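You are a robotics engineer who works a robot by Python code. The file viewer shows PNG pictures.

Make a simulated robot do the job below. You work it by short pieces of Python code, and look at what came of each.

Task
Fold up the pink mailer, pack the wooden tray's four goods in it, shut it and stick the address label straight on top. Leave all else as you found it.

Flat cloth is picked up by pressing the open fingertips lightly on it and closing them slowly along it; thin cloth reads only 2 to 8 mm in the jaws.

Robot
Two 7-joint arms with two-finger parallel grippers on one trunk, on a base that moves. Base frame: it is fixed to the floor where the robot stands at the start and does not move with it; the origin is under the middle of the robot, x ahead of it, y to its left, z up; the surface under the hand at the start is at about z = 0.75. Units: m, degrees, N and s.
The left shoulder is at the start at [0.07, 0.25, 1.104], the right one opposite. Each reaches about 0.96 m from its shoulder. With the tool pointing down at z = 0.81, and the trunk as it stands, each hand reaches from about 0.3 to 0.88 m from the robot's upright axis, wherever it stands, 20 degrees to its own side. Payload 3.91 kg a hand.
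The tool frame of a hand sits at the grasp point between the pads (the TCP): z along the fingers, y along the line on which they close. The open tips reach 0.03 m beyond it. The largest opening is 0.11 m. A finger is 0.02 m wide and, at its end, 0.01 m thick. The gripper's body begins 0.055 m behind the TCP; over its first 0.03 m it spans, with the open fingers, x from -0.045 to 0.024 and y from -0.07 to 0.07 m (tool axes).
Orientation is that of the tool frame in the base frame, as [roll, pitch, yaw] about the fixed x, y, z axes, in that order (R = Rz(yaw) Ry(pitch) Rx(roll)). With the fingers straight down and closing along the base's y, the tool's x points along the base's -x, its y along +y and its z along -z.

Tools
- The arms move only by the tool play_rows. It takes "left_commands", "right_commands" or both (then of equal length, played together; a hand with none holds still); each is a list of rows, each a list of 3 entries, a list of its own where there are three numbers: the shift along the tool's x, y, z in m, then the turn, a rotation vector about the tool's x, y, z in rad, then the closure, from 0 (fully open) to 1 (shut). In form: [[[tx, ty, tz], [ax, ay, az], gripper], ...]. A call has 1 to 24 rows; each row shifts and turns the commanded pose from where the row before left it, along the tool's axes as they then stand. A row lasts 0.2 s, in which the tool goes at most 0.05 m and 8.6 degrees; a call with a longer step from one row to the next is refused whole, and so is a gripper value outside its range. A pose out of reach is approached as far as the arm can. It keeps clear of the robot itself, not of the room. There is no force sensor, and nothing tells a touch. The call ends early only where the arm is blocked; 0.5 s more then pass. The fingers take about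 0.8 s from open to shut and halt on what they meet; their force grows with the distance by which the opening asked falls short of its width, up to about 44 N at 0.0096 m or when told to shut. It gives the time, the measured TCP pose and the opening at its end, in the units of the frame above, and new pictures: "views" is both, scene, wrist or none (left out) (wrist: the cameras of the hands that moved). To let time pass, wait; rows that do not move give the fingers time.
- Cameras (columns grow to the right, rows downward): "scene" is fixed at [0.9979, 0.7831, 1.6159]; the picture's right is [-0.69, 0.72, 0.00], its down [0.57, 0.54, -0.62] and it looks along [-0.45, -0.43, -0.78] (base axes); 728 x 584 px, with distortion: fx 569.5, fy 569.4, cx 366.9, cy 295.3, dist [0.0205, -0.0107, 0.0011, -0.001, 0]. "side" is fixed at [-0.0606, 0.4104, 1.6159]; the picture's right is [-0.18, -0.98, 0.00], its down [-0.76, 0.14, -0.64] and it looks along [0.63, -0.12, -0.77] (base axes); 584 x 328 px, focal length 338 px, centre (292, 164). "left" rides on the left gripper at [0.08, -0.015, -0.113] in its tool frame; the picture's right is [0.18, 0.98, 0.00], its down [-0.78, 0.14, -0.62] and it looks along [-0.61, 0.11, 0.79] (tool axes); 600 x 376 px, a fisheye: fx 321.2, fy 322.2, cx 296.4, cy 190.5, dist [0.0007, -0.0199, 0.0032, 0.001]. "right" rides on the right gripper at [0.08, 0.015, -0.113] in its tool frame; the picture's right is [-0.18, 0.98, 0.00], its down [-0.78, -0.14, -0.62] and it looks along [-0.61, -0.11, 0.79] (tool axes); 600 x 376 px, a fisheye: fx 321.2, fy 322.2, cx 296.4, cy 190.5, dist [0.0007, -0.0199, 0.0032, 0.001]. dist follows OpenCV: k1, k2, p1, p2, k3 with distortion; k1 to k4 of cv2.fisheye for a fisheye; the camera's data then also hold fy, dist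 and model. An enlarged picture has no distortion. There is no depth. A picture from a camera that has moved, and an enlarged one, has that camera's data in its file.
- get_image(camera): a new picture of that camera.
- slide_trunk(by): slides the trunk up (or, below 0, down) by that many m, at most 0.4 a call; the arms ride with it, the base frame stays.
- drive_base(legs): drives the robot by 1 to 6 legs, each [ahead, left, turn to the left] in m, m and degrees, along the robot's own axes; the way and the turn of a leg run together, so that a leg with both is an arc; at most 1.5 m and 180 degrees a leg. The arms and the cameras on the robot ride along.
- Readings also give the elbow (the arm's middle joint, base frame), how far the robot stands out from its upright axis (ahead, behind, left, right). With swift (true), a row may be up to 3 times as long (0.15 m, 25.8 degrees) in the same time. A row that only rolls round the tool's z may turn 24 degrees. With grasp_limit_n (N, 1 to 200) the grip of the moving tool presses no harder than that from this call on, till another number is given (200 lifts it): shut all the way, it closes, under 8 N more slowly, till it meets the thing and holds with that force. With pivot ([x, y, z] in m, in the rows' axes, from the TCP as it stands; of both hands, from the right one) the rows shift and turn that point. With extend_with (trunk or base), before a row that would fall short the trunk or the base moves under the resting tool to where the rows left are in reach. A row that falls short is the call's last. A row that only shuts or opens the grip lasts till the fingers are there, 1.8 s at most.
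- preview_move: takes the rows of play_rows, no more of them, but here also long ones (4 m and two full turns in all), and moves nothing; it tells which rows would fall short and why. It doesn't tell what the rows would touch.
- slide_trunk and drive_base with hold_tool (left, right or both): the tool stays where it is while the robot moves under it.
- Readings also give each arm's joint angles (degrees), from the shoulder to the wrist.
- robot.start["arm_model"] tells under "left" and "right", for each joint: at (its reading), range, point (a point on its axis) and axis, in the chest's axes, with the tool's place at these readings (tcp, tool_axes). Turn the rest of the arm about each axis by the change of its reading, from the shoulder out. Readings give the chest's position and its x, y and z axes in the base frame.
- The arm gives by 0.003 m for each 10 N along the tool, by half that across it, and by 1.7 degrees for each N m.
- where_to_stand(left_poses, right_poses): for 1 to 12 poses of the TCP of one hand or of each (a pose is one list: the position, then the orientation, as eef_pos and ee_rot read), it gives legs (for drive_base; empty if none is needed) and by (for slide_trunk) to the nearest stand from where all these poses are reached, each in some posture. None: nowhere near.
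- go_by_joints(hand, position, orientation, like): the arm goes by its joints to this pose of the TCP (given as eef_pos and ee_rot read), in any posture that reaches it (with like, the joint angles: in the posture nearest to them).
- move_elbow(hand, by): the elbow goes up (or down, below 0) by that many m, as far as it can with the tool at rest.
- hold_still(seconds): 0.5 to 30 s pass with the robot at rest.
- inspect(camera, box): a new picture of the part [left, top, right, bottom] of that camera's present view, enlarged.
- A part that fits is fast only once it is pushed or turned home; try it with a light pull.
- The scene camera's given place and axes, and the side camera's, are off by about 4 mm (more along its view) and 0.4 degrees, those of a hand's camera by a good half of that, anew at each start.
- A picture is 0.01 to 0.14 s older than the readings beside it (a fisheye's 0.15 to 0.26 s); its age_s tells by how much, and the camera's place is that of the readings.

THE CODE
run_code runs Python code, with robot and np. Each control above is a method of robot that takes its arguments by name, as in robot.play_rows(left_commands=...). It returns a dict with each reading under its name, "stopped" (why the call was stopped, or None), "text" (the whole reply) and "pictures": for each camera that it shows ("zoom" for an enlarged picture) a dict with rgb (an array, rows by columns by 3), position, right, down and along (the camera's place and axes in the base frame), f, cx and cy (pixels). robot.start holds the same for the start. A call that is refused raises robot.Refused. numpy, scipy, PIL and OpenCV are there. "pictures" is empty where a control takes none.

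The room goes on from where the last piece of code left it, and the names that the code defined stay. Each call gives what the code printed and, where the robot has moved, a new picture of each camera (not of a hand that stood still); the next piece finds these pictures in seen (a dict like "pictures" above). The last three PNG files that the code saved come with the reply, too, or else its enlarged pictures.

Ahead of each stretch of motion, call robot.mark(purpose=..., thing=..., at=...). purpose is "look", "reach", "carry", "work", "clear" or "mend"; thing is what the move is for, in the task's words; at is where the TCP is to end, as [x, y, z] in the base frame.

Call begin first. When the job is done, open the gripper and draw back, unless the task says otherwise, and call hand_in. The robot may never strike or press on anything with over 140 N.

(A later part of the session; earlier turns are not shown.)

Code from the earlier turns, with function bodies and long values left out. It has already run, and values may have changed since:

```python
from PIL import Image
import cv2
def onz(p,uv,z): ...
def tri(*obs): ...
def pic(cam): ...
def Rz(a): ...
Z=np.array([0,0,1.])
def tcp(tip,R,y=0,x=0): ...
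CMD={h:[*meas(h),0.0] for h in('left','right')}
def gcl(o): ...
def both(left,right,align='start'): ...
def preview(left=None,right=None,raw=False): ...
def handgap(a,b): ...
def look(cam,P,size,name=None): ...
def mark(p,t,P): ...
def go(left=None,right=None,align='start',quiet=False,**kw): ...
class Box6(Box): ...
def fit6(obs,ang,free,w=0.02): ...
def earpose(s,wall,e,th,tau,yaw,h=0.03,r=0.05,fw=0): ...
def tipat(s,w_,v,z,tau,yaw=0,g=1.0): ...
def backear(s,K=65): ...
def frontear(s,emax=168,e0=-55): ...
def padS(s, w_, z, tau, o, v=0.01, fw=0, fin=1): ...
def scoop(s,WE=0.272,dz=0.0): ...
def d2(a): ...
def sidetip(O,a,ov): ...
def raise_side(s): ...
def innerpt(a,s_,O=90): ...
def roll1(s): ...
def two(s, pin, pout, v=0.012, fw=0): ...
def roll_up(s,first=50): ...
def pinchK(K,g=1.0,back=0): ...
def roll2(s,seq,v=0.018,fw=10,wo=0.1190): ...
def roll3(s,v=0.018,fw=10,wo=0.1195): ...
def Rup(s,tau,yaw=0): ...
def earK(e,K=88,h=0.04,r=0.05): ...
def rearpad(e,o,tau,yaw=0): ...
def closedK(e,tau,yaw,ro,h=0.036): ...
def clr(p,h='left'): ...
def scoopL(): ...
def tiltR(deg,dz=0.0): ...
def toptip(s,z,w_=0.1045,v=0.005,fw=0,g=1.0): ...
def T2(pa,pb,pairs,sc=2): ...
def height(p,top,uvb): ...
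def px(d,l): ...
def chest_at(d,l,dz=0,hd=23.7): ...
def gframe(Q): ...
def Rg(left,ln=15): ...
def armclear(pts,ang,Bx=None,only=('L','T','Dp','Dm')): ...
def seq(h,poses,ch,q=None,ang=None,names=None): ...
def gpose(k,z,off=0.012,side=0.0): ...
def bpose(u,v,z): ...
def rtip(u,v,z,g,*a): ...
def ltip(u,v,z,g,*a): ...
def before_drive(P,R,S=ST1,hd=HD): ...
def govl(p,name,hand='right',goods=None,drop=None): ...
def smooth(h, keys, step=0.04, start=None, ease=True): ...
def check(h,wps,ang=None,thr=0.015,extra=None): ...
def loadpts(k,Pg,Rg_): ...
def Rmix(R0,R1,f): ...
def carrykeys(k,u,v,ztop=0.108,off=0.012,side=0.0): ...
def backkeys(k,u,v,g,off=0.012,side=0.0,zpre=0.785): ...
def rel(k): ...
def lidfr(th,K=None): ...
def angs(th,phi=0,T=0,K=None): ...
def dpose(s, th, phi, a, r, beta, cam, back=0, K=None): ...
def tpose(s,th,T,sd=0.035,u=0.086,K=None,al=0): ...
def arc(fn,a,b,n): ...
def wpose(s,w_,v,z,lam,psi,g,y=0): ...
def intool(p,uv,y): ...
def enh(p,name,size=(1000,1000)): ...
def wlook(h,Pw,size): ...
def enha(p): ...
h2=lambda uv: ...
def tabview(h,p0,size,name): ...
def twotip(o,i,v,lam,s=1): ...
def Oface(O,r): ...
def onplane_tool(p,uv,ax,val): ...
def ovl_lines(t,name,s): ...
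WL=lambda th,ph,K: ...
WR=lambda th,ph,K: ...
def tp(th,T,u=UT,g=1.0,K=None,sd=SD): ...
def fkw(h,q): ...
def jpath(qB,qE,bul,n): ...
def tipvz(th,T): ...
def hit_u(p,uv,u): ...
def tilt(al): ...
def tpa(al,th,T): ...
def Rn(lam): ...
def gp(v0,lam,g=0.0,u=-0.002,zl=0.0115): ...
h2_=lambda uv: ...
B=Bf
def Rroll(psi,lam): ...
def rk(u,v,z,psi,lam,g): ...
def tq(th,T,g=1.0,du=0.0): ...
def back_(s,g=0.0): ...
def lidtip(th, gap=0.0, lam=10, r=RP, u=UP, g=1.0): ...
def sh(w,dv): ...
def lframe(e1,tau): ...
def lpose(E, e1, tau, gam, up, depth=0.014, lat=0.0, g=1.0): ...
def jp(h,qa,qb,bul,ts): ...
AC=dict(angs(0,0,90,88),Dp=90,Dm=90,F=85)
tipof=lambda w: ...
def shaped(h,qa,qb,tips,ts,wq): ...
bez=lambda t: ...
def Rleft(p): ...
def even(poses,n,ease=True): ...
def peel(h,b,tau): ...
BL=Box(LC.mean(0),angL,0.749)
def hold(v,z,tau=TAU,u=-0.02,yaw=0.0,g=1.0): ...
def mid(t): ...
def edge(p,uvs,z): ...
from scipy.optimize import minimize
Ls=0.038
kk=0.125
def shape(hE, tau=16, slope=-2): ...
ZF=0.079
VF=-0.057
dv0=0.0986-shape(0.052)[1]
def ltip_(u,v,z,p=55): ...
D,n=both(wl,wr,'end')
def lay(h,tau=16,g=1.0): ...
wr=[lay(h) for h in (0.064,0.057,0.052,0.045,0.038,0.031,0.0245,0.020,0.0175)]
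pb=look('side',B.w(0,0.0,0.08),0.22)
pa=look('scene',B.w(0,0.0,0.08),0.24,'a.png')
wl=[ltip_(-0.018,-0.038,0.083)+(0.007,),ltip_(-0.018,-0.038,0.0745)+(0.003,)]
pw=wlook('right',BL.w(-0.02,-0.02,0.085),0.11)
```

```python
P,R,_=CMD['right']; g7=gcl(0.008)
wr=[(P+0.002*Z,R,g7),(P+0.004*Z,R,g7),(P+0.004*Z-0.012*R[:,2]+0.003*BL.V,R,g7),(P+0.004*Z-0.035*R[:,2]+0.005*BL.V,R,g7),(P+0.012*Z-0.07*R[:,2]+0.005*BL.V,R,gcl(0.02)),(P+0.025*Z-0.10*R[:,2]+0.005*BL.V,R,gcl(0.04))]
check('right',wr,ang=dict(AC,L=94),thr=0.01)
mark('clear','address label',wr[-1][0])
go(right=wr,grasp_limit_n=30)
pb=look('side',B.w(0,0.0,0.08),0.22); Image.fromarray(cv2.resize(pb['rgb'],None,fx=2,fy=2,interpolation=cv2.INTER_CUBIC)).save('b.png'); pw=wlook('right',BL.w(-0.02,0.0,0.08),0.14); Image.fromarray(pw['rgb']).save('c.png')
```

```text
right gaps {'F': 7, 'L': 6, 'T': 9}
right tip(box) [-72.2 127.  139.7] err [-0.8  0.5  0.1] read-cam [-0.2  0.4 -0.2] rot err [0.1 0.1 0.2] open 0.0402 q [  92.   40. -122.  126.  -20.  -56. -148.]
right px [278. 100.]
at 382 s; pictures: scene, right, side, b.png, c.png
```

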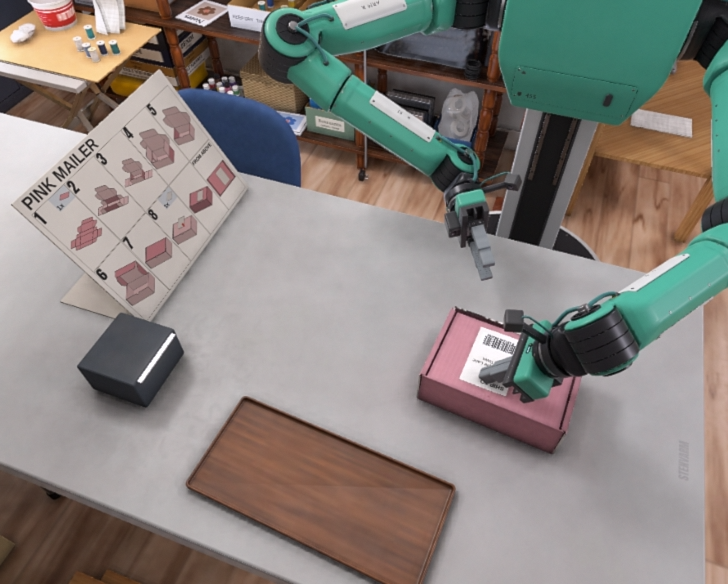

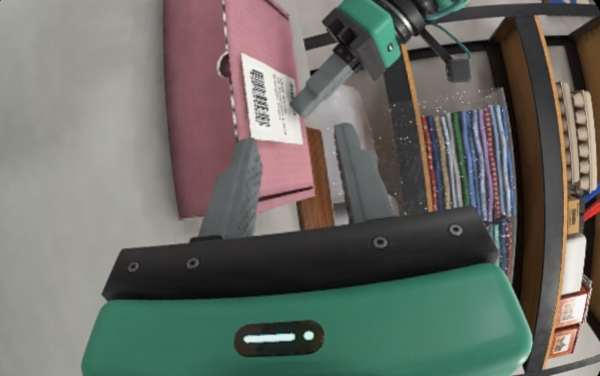

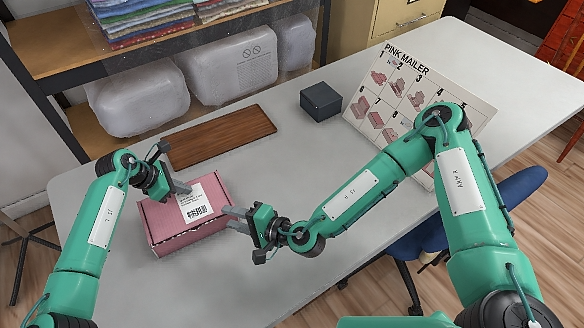

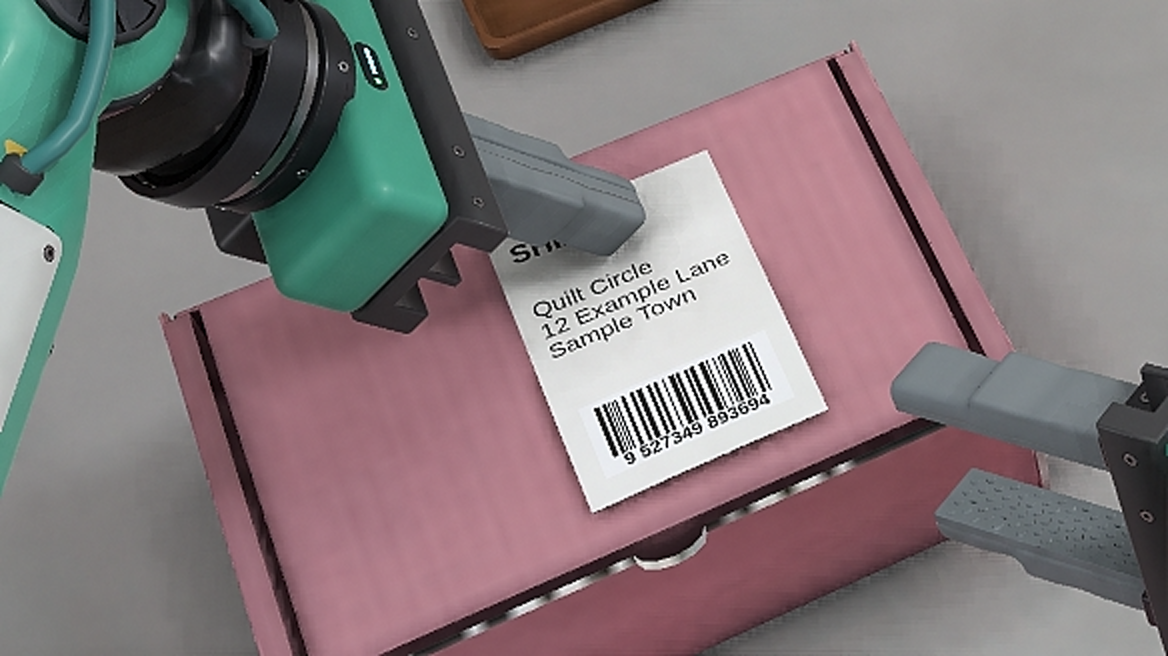

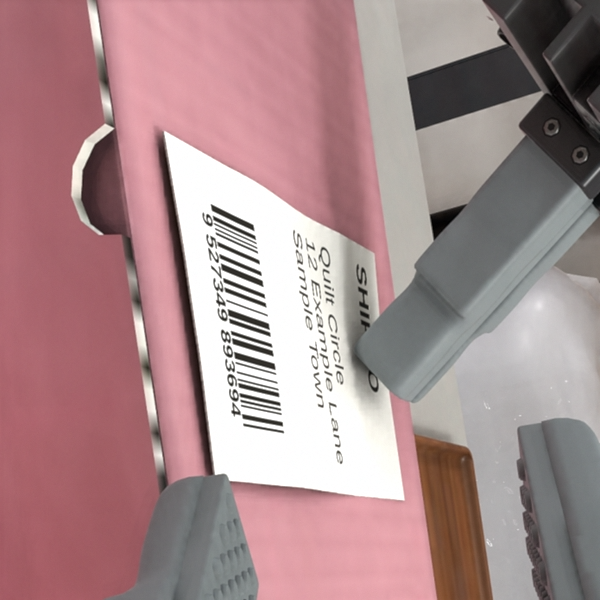

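```python
def zl(v): return 0.0785-0.035*(v+0.038)
def press(u,v,d=0.004): return [ltip_(u,v,zl(v)+0.004)+(0.03,),ltip_(u,v,zl(v)-0.001)+(0.006,),ltip_(u,v,zl(v)-d)+(0.006,8,2)]
up=lambda u,v,h=0.007: ltip_(u,v,zl(v)+h)+(0.03,)
wl=[up(-0.02,-0.037),up(-0.02,-0.018,0.010)]+press(-0.02,0.0)
mark('work','address label, pressed on the lid',wl[-1][0]); go(left=wl)
wl=[up(-0.02,0.001),up(-0.02,0.02,0.011)]+press(-0.02,0.039)
mark('work','address label, pressed on the lid',wl[-1][0]); go(left=wl)
pb=look('side',B.w(0,0.0,0.08),0.22); Image.fromarray(cv2.resize(pb['rgb'],None,fx=2,fy=2,interpolation=cv2.INTER_CUBIC)).save('b.png'); pw=wlook('right',BL.w(-0.02,0.0,0.08),0.14); Image.fromarray(pw['rgb']).save('c.png')
```

```text
left tip(box) [-25.3   2.   82.3] err [-1.   0.3  4.5] read-cam [-0.5  0.4 -0.5] rot err [0.1 0.1 0.1] open 0.0 q [ 70.  16. -66.  62. -87.  75. -56.]
left tip(box) [-24.2  41.3  80.8] err [-1.4  0.7  4.4] read-cam [-0.7 -0.3  0.1] rot err [0.2 0.1 0.1] open 0.0 q [ 68.  20. -67.  73. -88.  74. -50.]
right px [279. 100.]
at 385 s; pictures: scene, left, side, b.png, c.png
```

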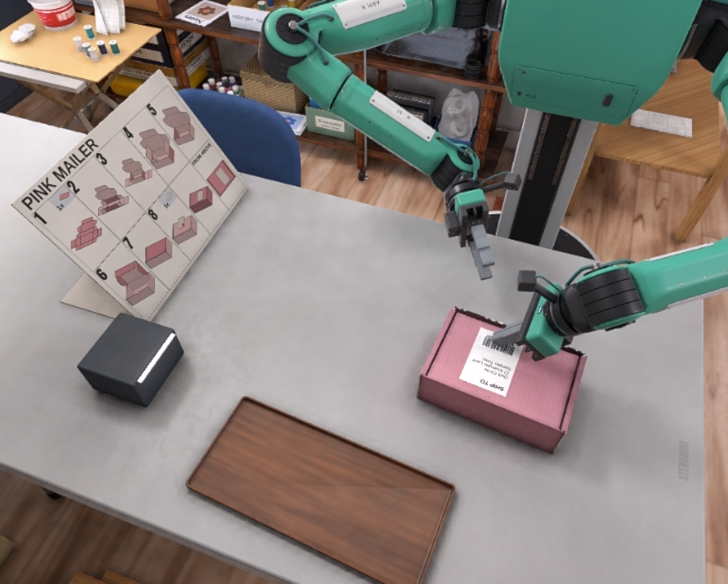

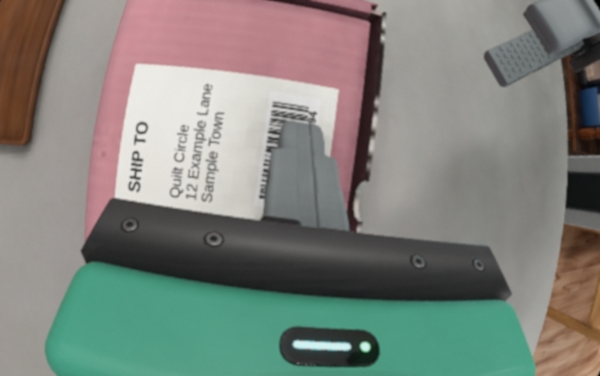

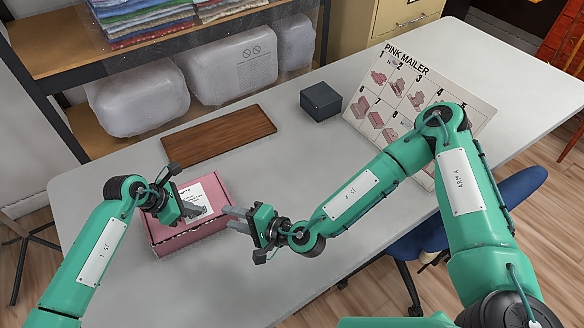

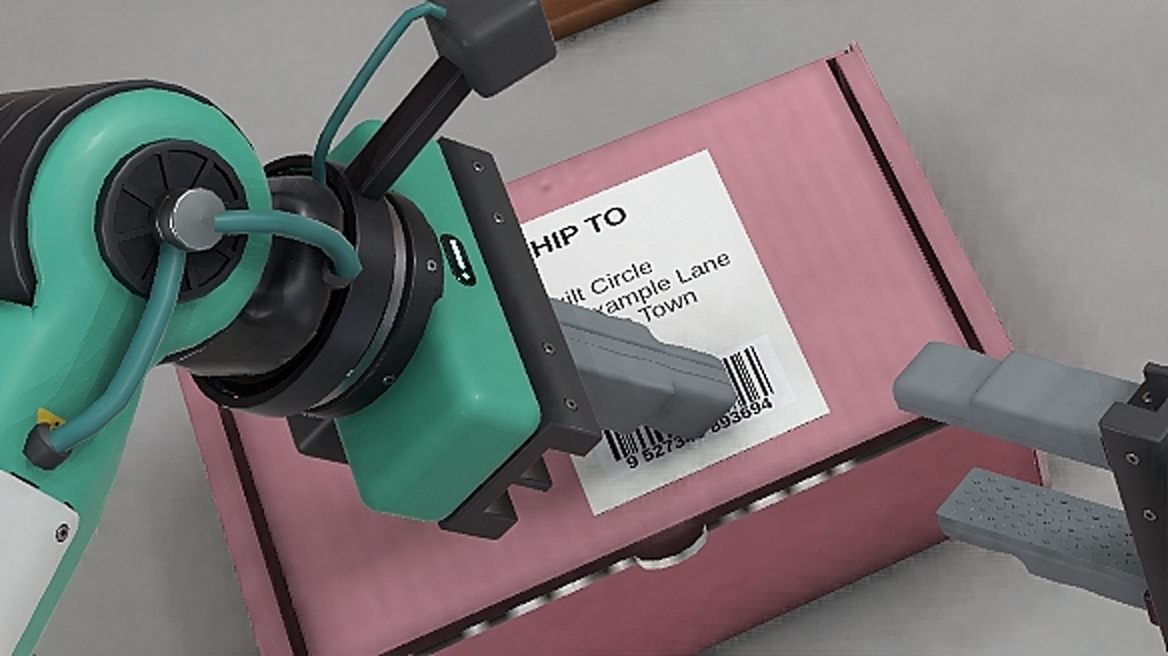

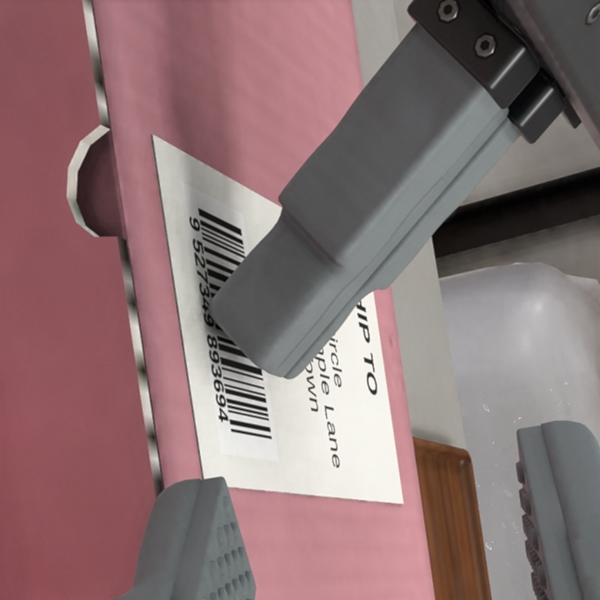

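```python
wl=[up(-0.02,0.039,0.005),ltip_(-0.008,0.039,0.10)]
mark('clear','address label',wl[-1][0]); go(left=wl)
pw=wlook('right',BL.w(-0.02,0.04,0.076),0.09); Image.fromarray(pw['rgb']).save('a.png'); pw2=wlook('right',BL.w(-0.02,-0.025,0.078),0.09); Image.fromarray(pw2['rgb']).save('b.png'); pa=look('scene',BL.w(-0.02,0.0,0.078),0.15,'c.png')
```

```text
left tip(box) [-11.3  38.9 105.9] err [-0.6 -1.2  1.3] read-cam [-0.8  0.3  0.2] rot err [0.2 0.  0. ] open 0.0 q [ 70.  22. -66.  74. -87.  76. -50.]
right px [255.  93.]
right px [287. 104.]
at 386 s; pictures: scene, left, side, a.png, b.png, c.png
```

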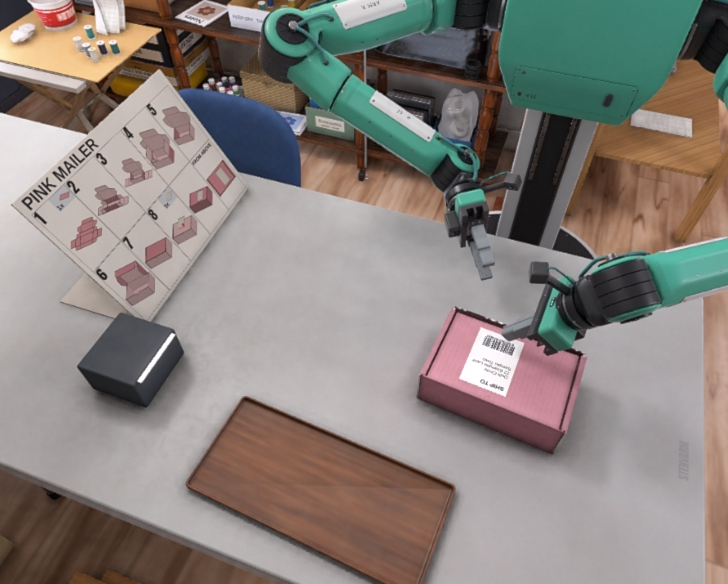

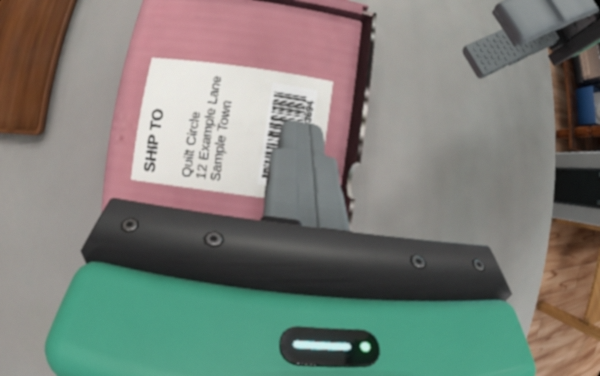

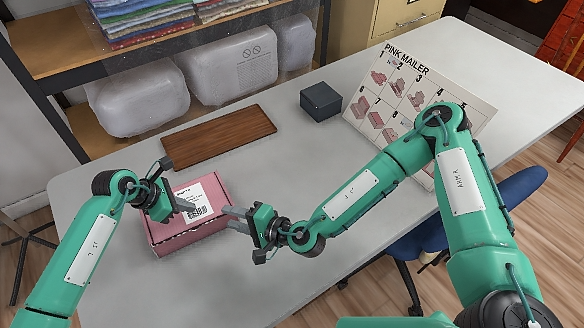

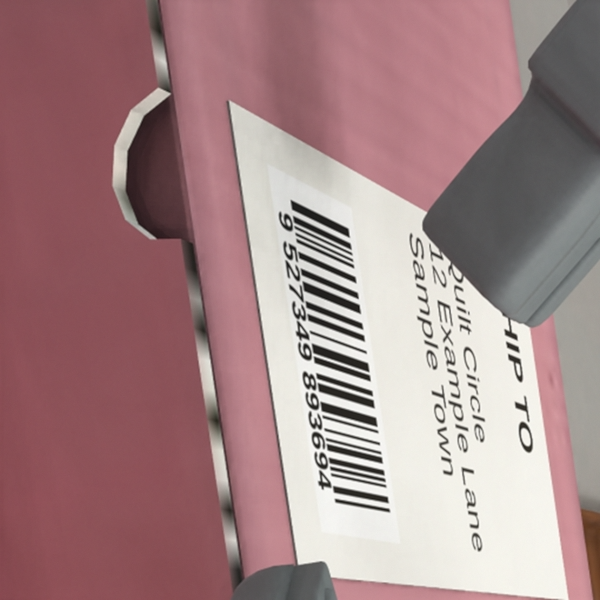

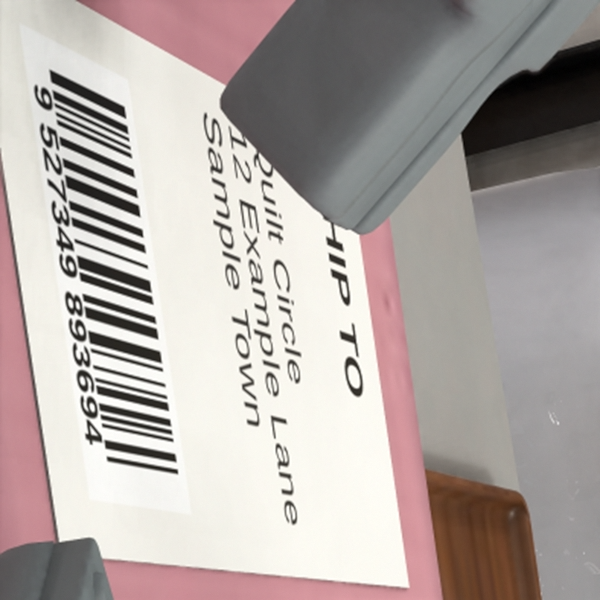

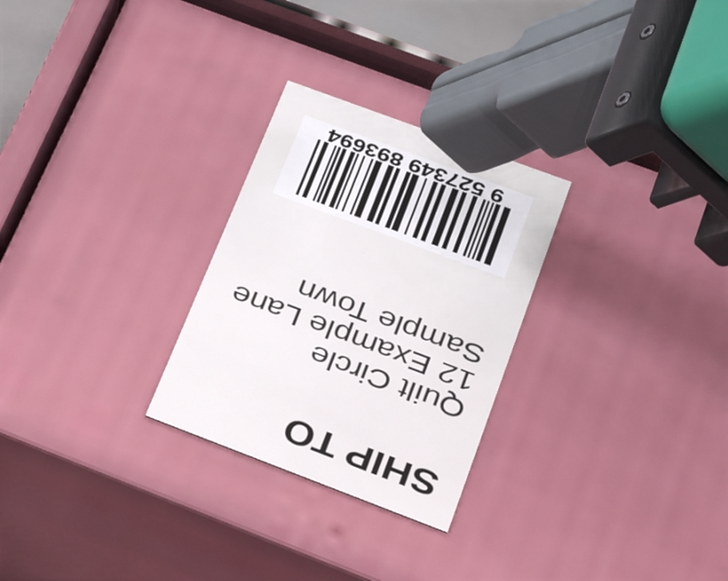

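```python
RLb=CMD['left'][1]
wl=smooth('left',[(tcp(BL.w(0.05,0.05,0.17),RLb),RLb,0.5),(tcp(BL.w(0.13,0.07,0.21),RLb),RLb,0.0)],step=0.035)
P,R,g=CMD['right']; wr=smooth('right',[(P+0.07*Z-0.06*B.U,R,0.0)],step=0.018)
preview(left=wl,right=wr)
mark('clear','packed mailer',wl[-1][0]); go(left=wl,right=wr)
pb=look('side',B.w(0,0.0,0.06),0.24); Image.fromarray(cv2.resize(pb['rgb'],None,fx=2,fy=2,interpolation=cv2.INTER_CUBIC)).save('b.png'); pa=look('scene',B.w(0,0.0,0.05),0.27,'a.png')
```

```text
left 7 rows: every row is in reach
right 7 rows: every row is in reach
left tip(box) [135.   65.8 209.9] err [ 0.1  0.6 -0.1] read-cam [0.4 0.3 0.3] rot err [ 0.3  0.  -0. ] open 0.1098 q [ 74.  38. -59.  83. -77.  87. -52.]
right tip(box) [-132.6  126.2  208.4] err [-1.2 -0.2 -1.2] read-cam [ 0.2  0.3 -0.3] rot err [0.  0.1 0.4] open 0.1095 q [ 103.   53. -124.  132.  -14.  -46. -152.]
at 387 s; pictures: scene, right, left, side, b.png, a.png
```

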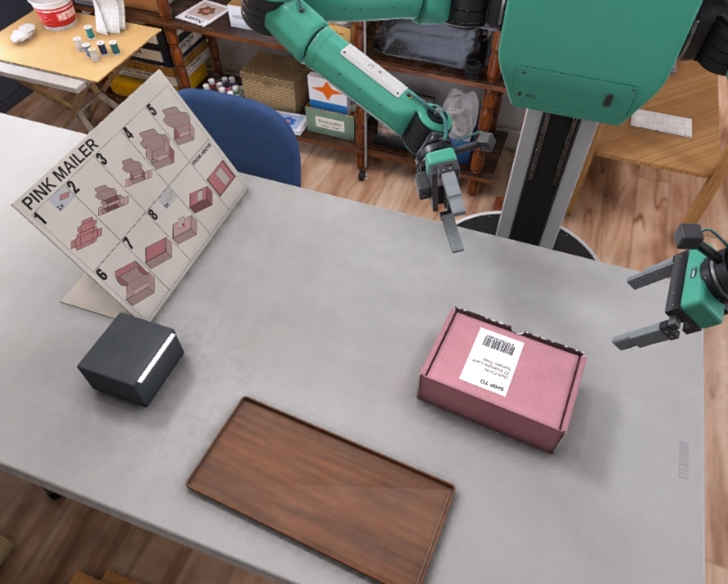

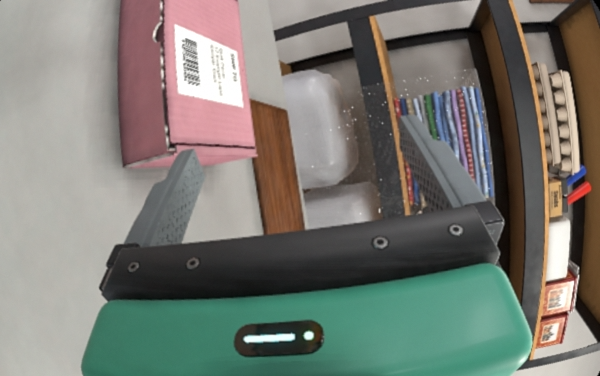

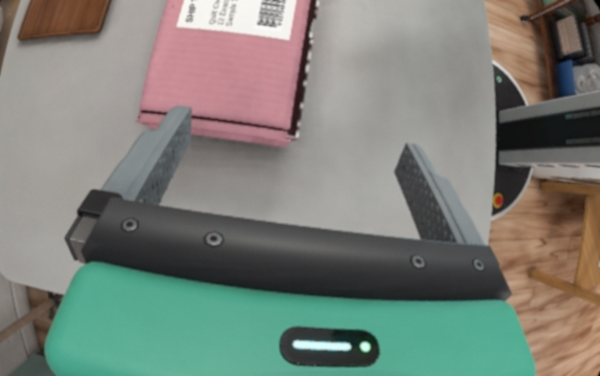

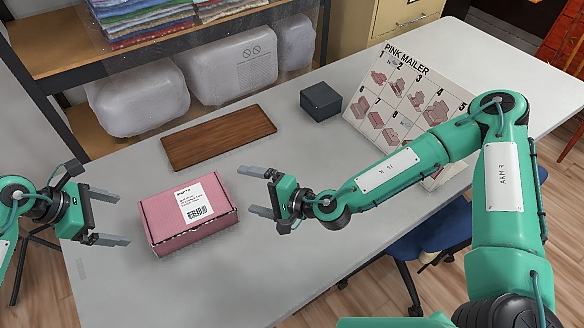

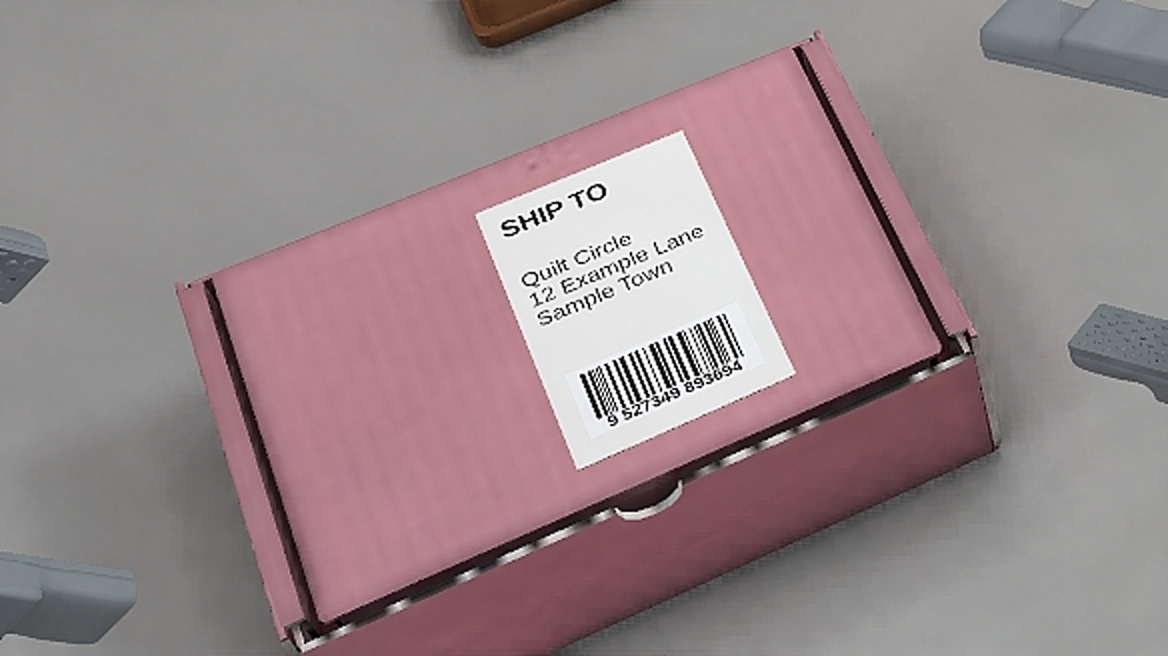

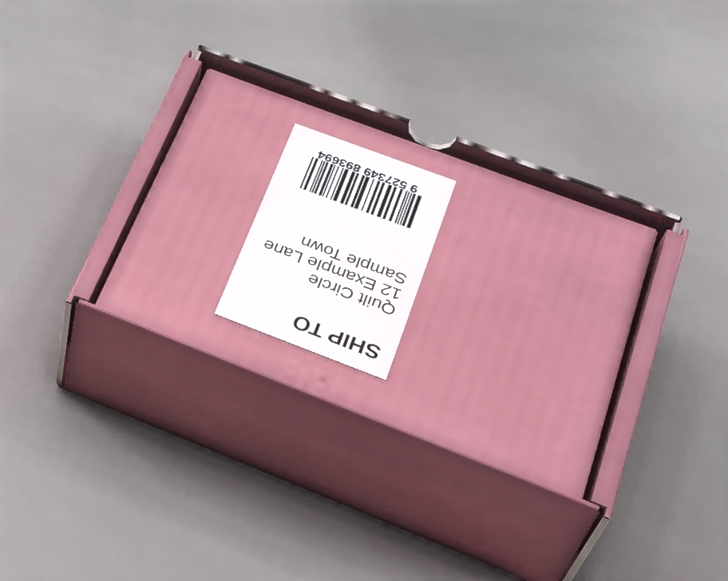

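```python
def t3(a,b): return BL.l(tri((pa,a),(pb,h2_(b)))[0])*1000
lab=np.array([t3((387,380),(475,213)),t3((215,314),(683,130)),t3((294,124),(795,376)),t3((456,180),(577,469))]); print(lab.round(1))
lid=np.array([t3((585,499),(214,280)),t3((96,302),(794,47)),t3((207,69),(941,353)),t3((656,228),(321,625))]); print(lid.round(1))
an=lambda Q:np.degrees(np.arctan2(*(Q[0]-Q[1]+Q[3]-Q[2])[1::-1])); print('label angle vs lid',an(lab)-an(lid),'centre offset',(lab.mean(0)-lid.mean(0)).round(1))
print('front wall top',t3((199,47),(965,354)).round(1),'bottom',(BL.l(onz(pb,h2_((996,451)),0.749))*1000).round(1),'back bottom',(BL.l(onz(pa,(65,389),0.749))*1000).round(1))
s0=robot.start['pictures']['scene']['rgb']; s1_=pic('scene')['rgb']; Image.fromarray(np.hstack([s0,s1_])).save('a.png')
Image.fromarray(((s0.astype(int)+s1_)//2).astype(np.uint8)).save('b.png')
```

```text
[[ 17.9 -55.3  76.9]
 [-58.3 -55.7  76.3]
 [-59.1  58.4  71.7]
 [ 16.9  58.9  73.2]]
[[ 105.9  -72.3   75.1]
 [-106.8  -72.4   76.7]
 [-106.5   72.5   70.1]
 [ 105.    73.4   71.4]]
label angle vs lid 0.20838032348561392 centre offset [-20.1   1.3   1.2]
front wall top [-113.3   79.7   74.7] bottom [-115.8   75.6    0. ] back bottom [-113.5  -76.4    0. ]
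at 387 s; pictures: a.png, b.png
```

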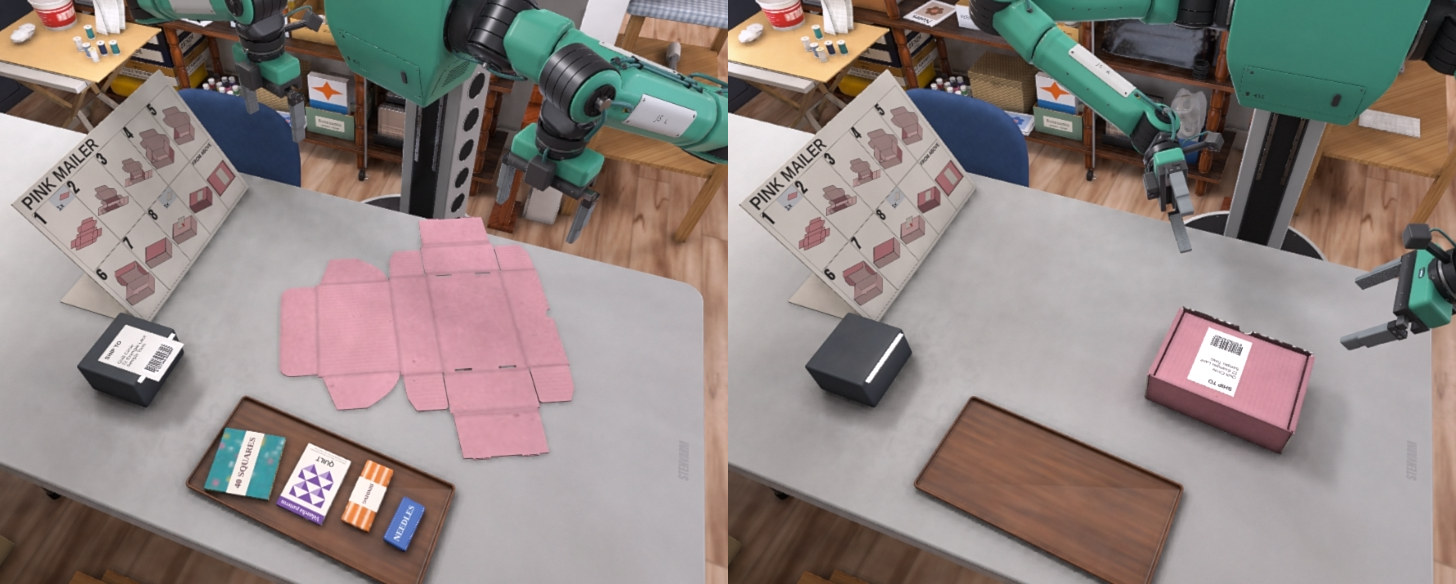

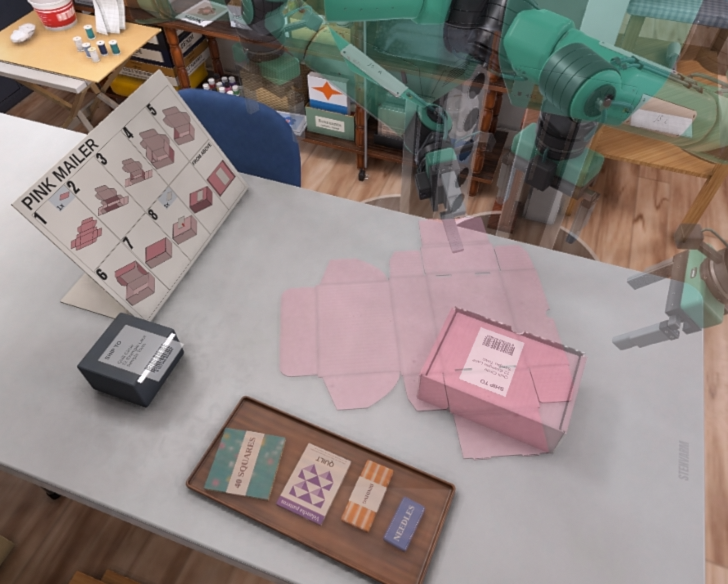

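Request:
hand_in()

```text
Handed in.
```

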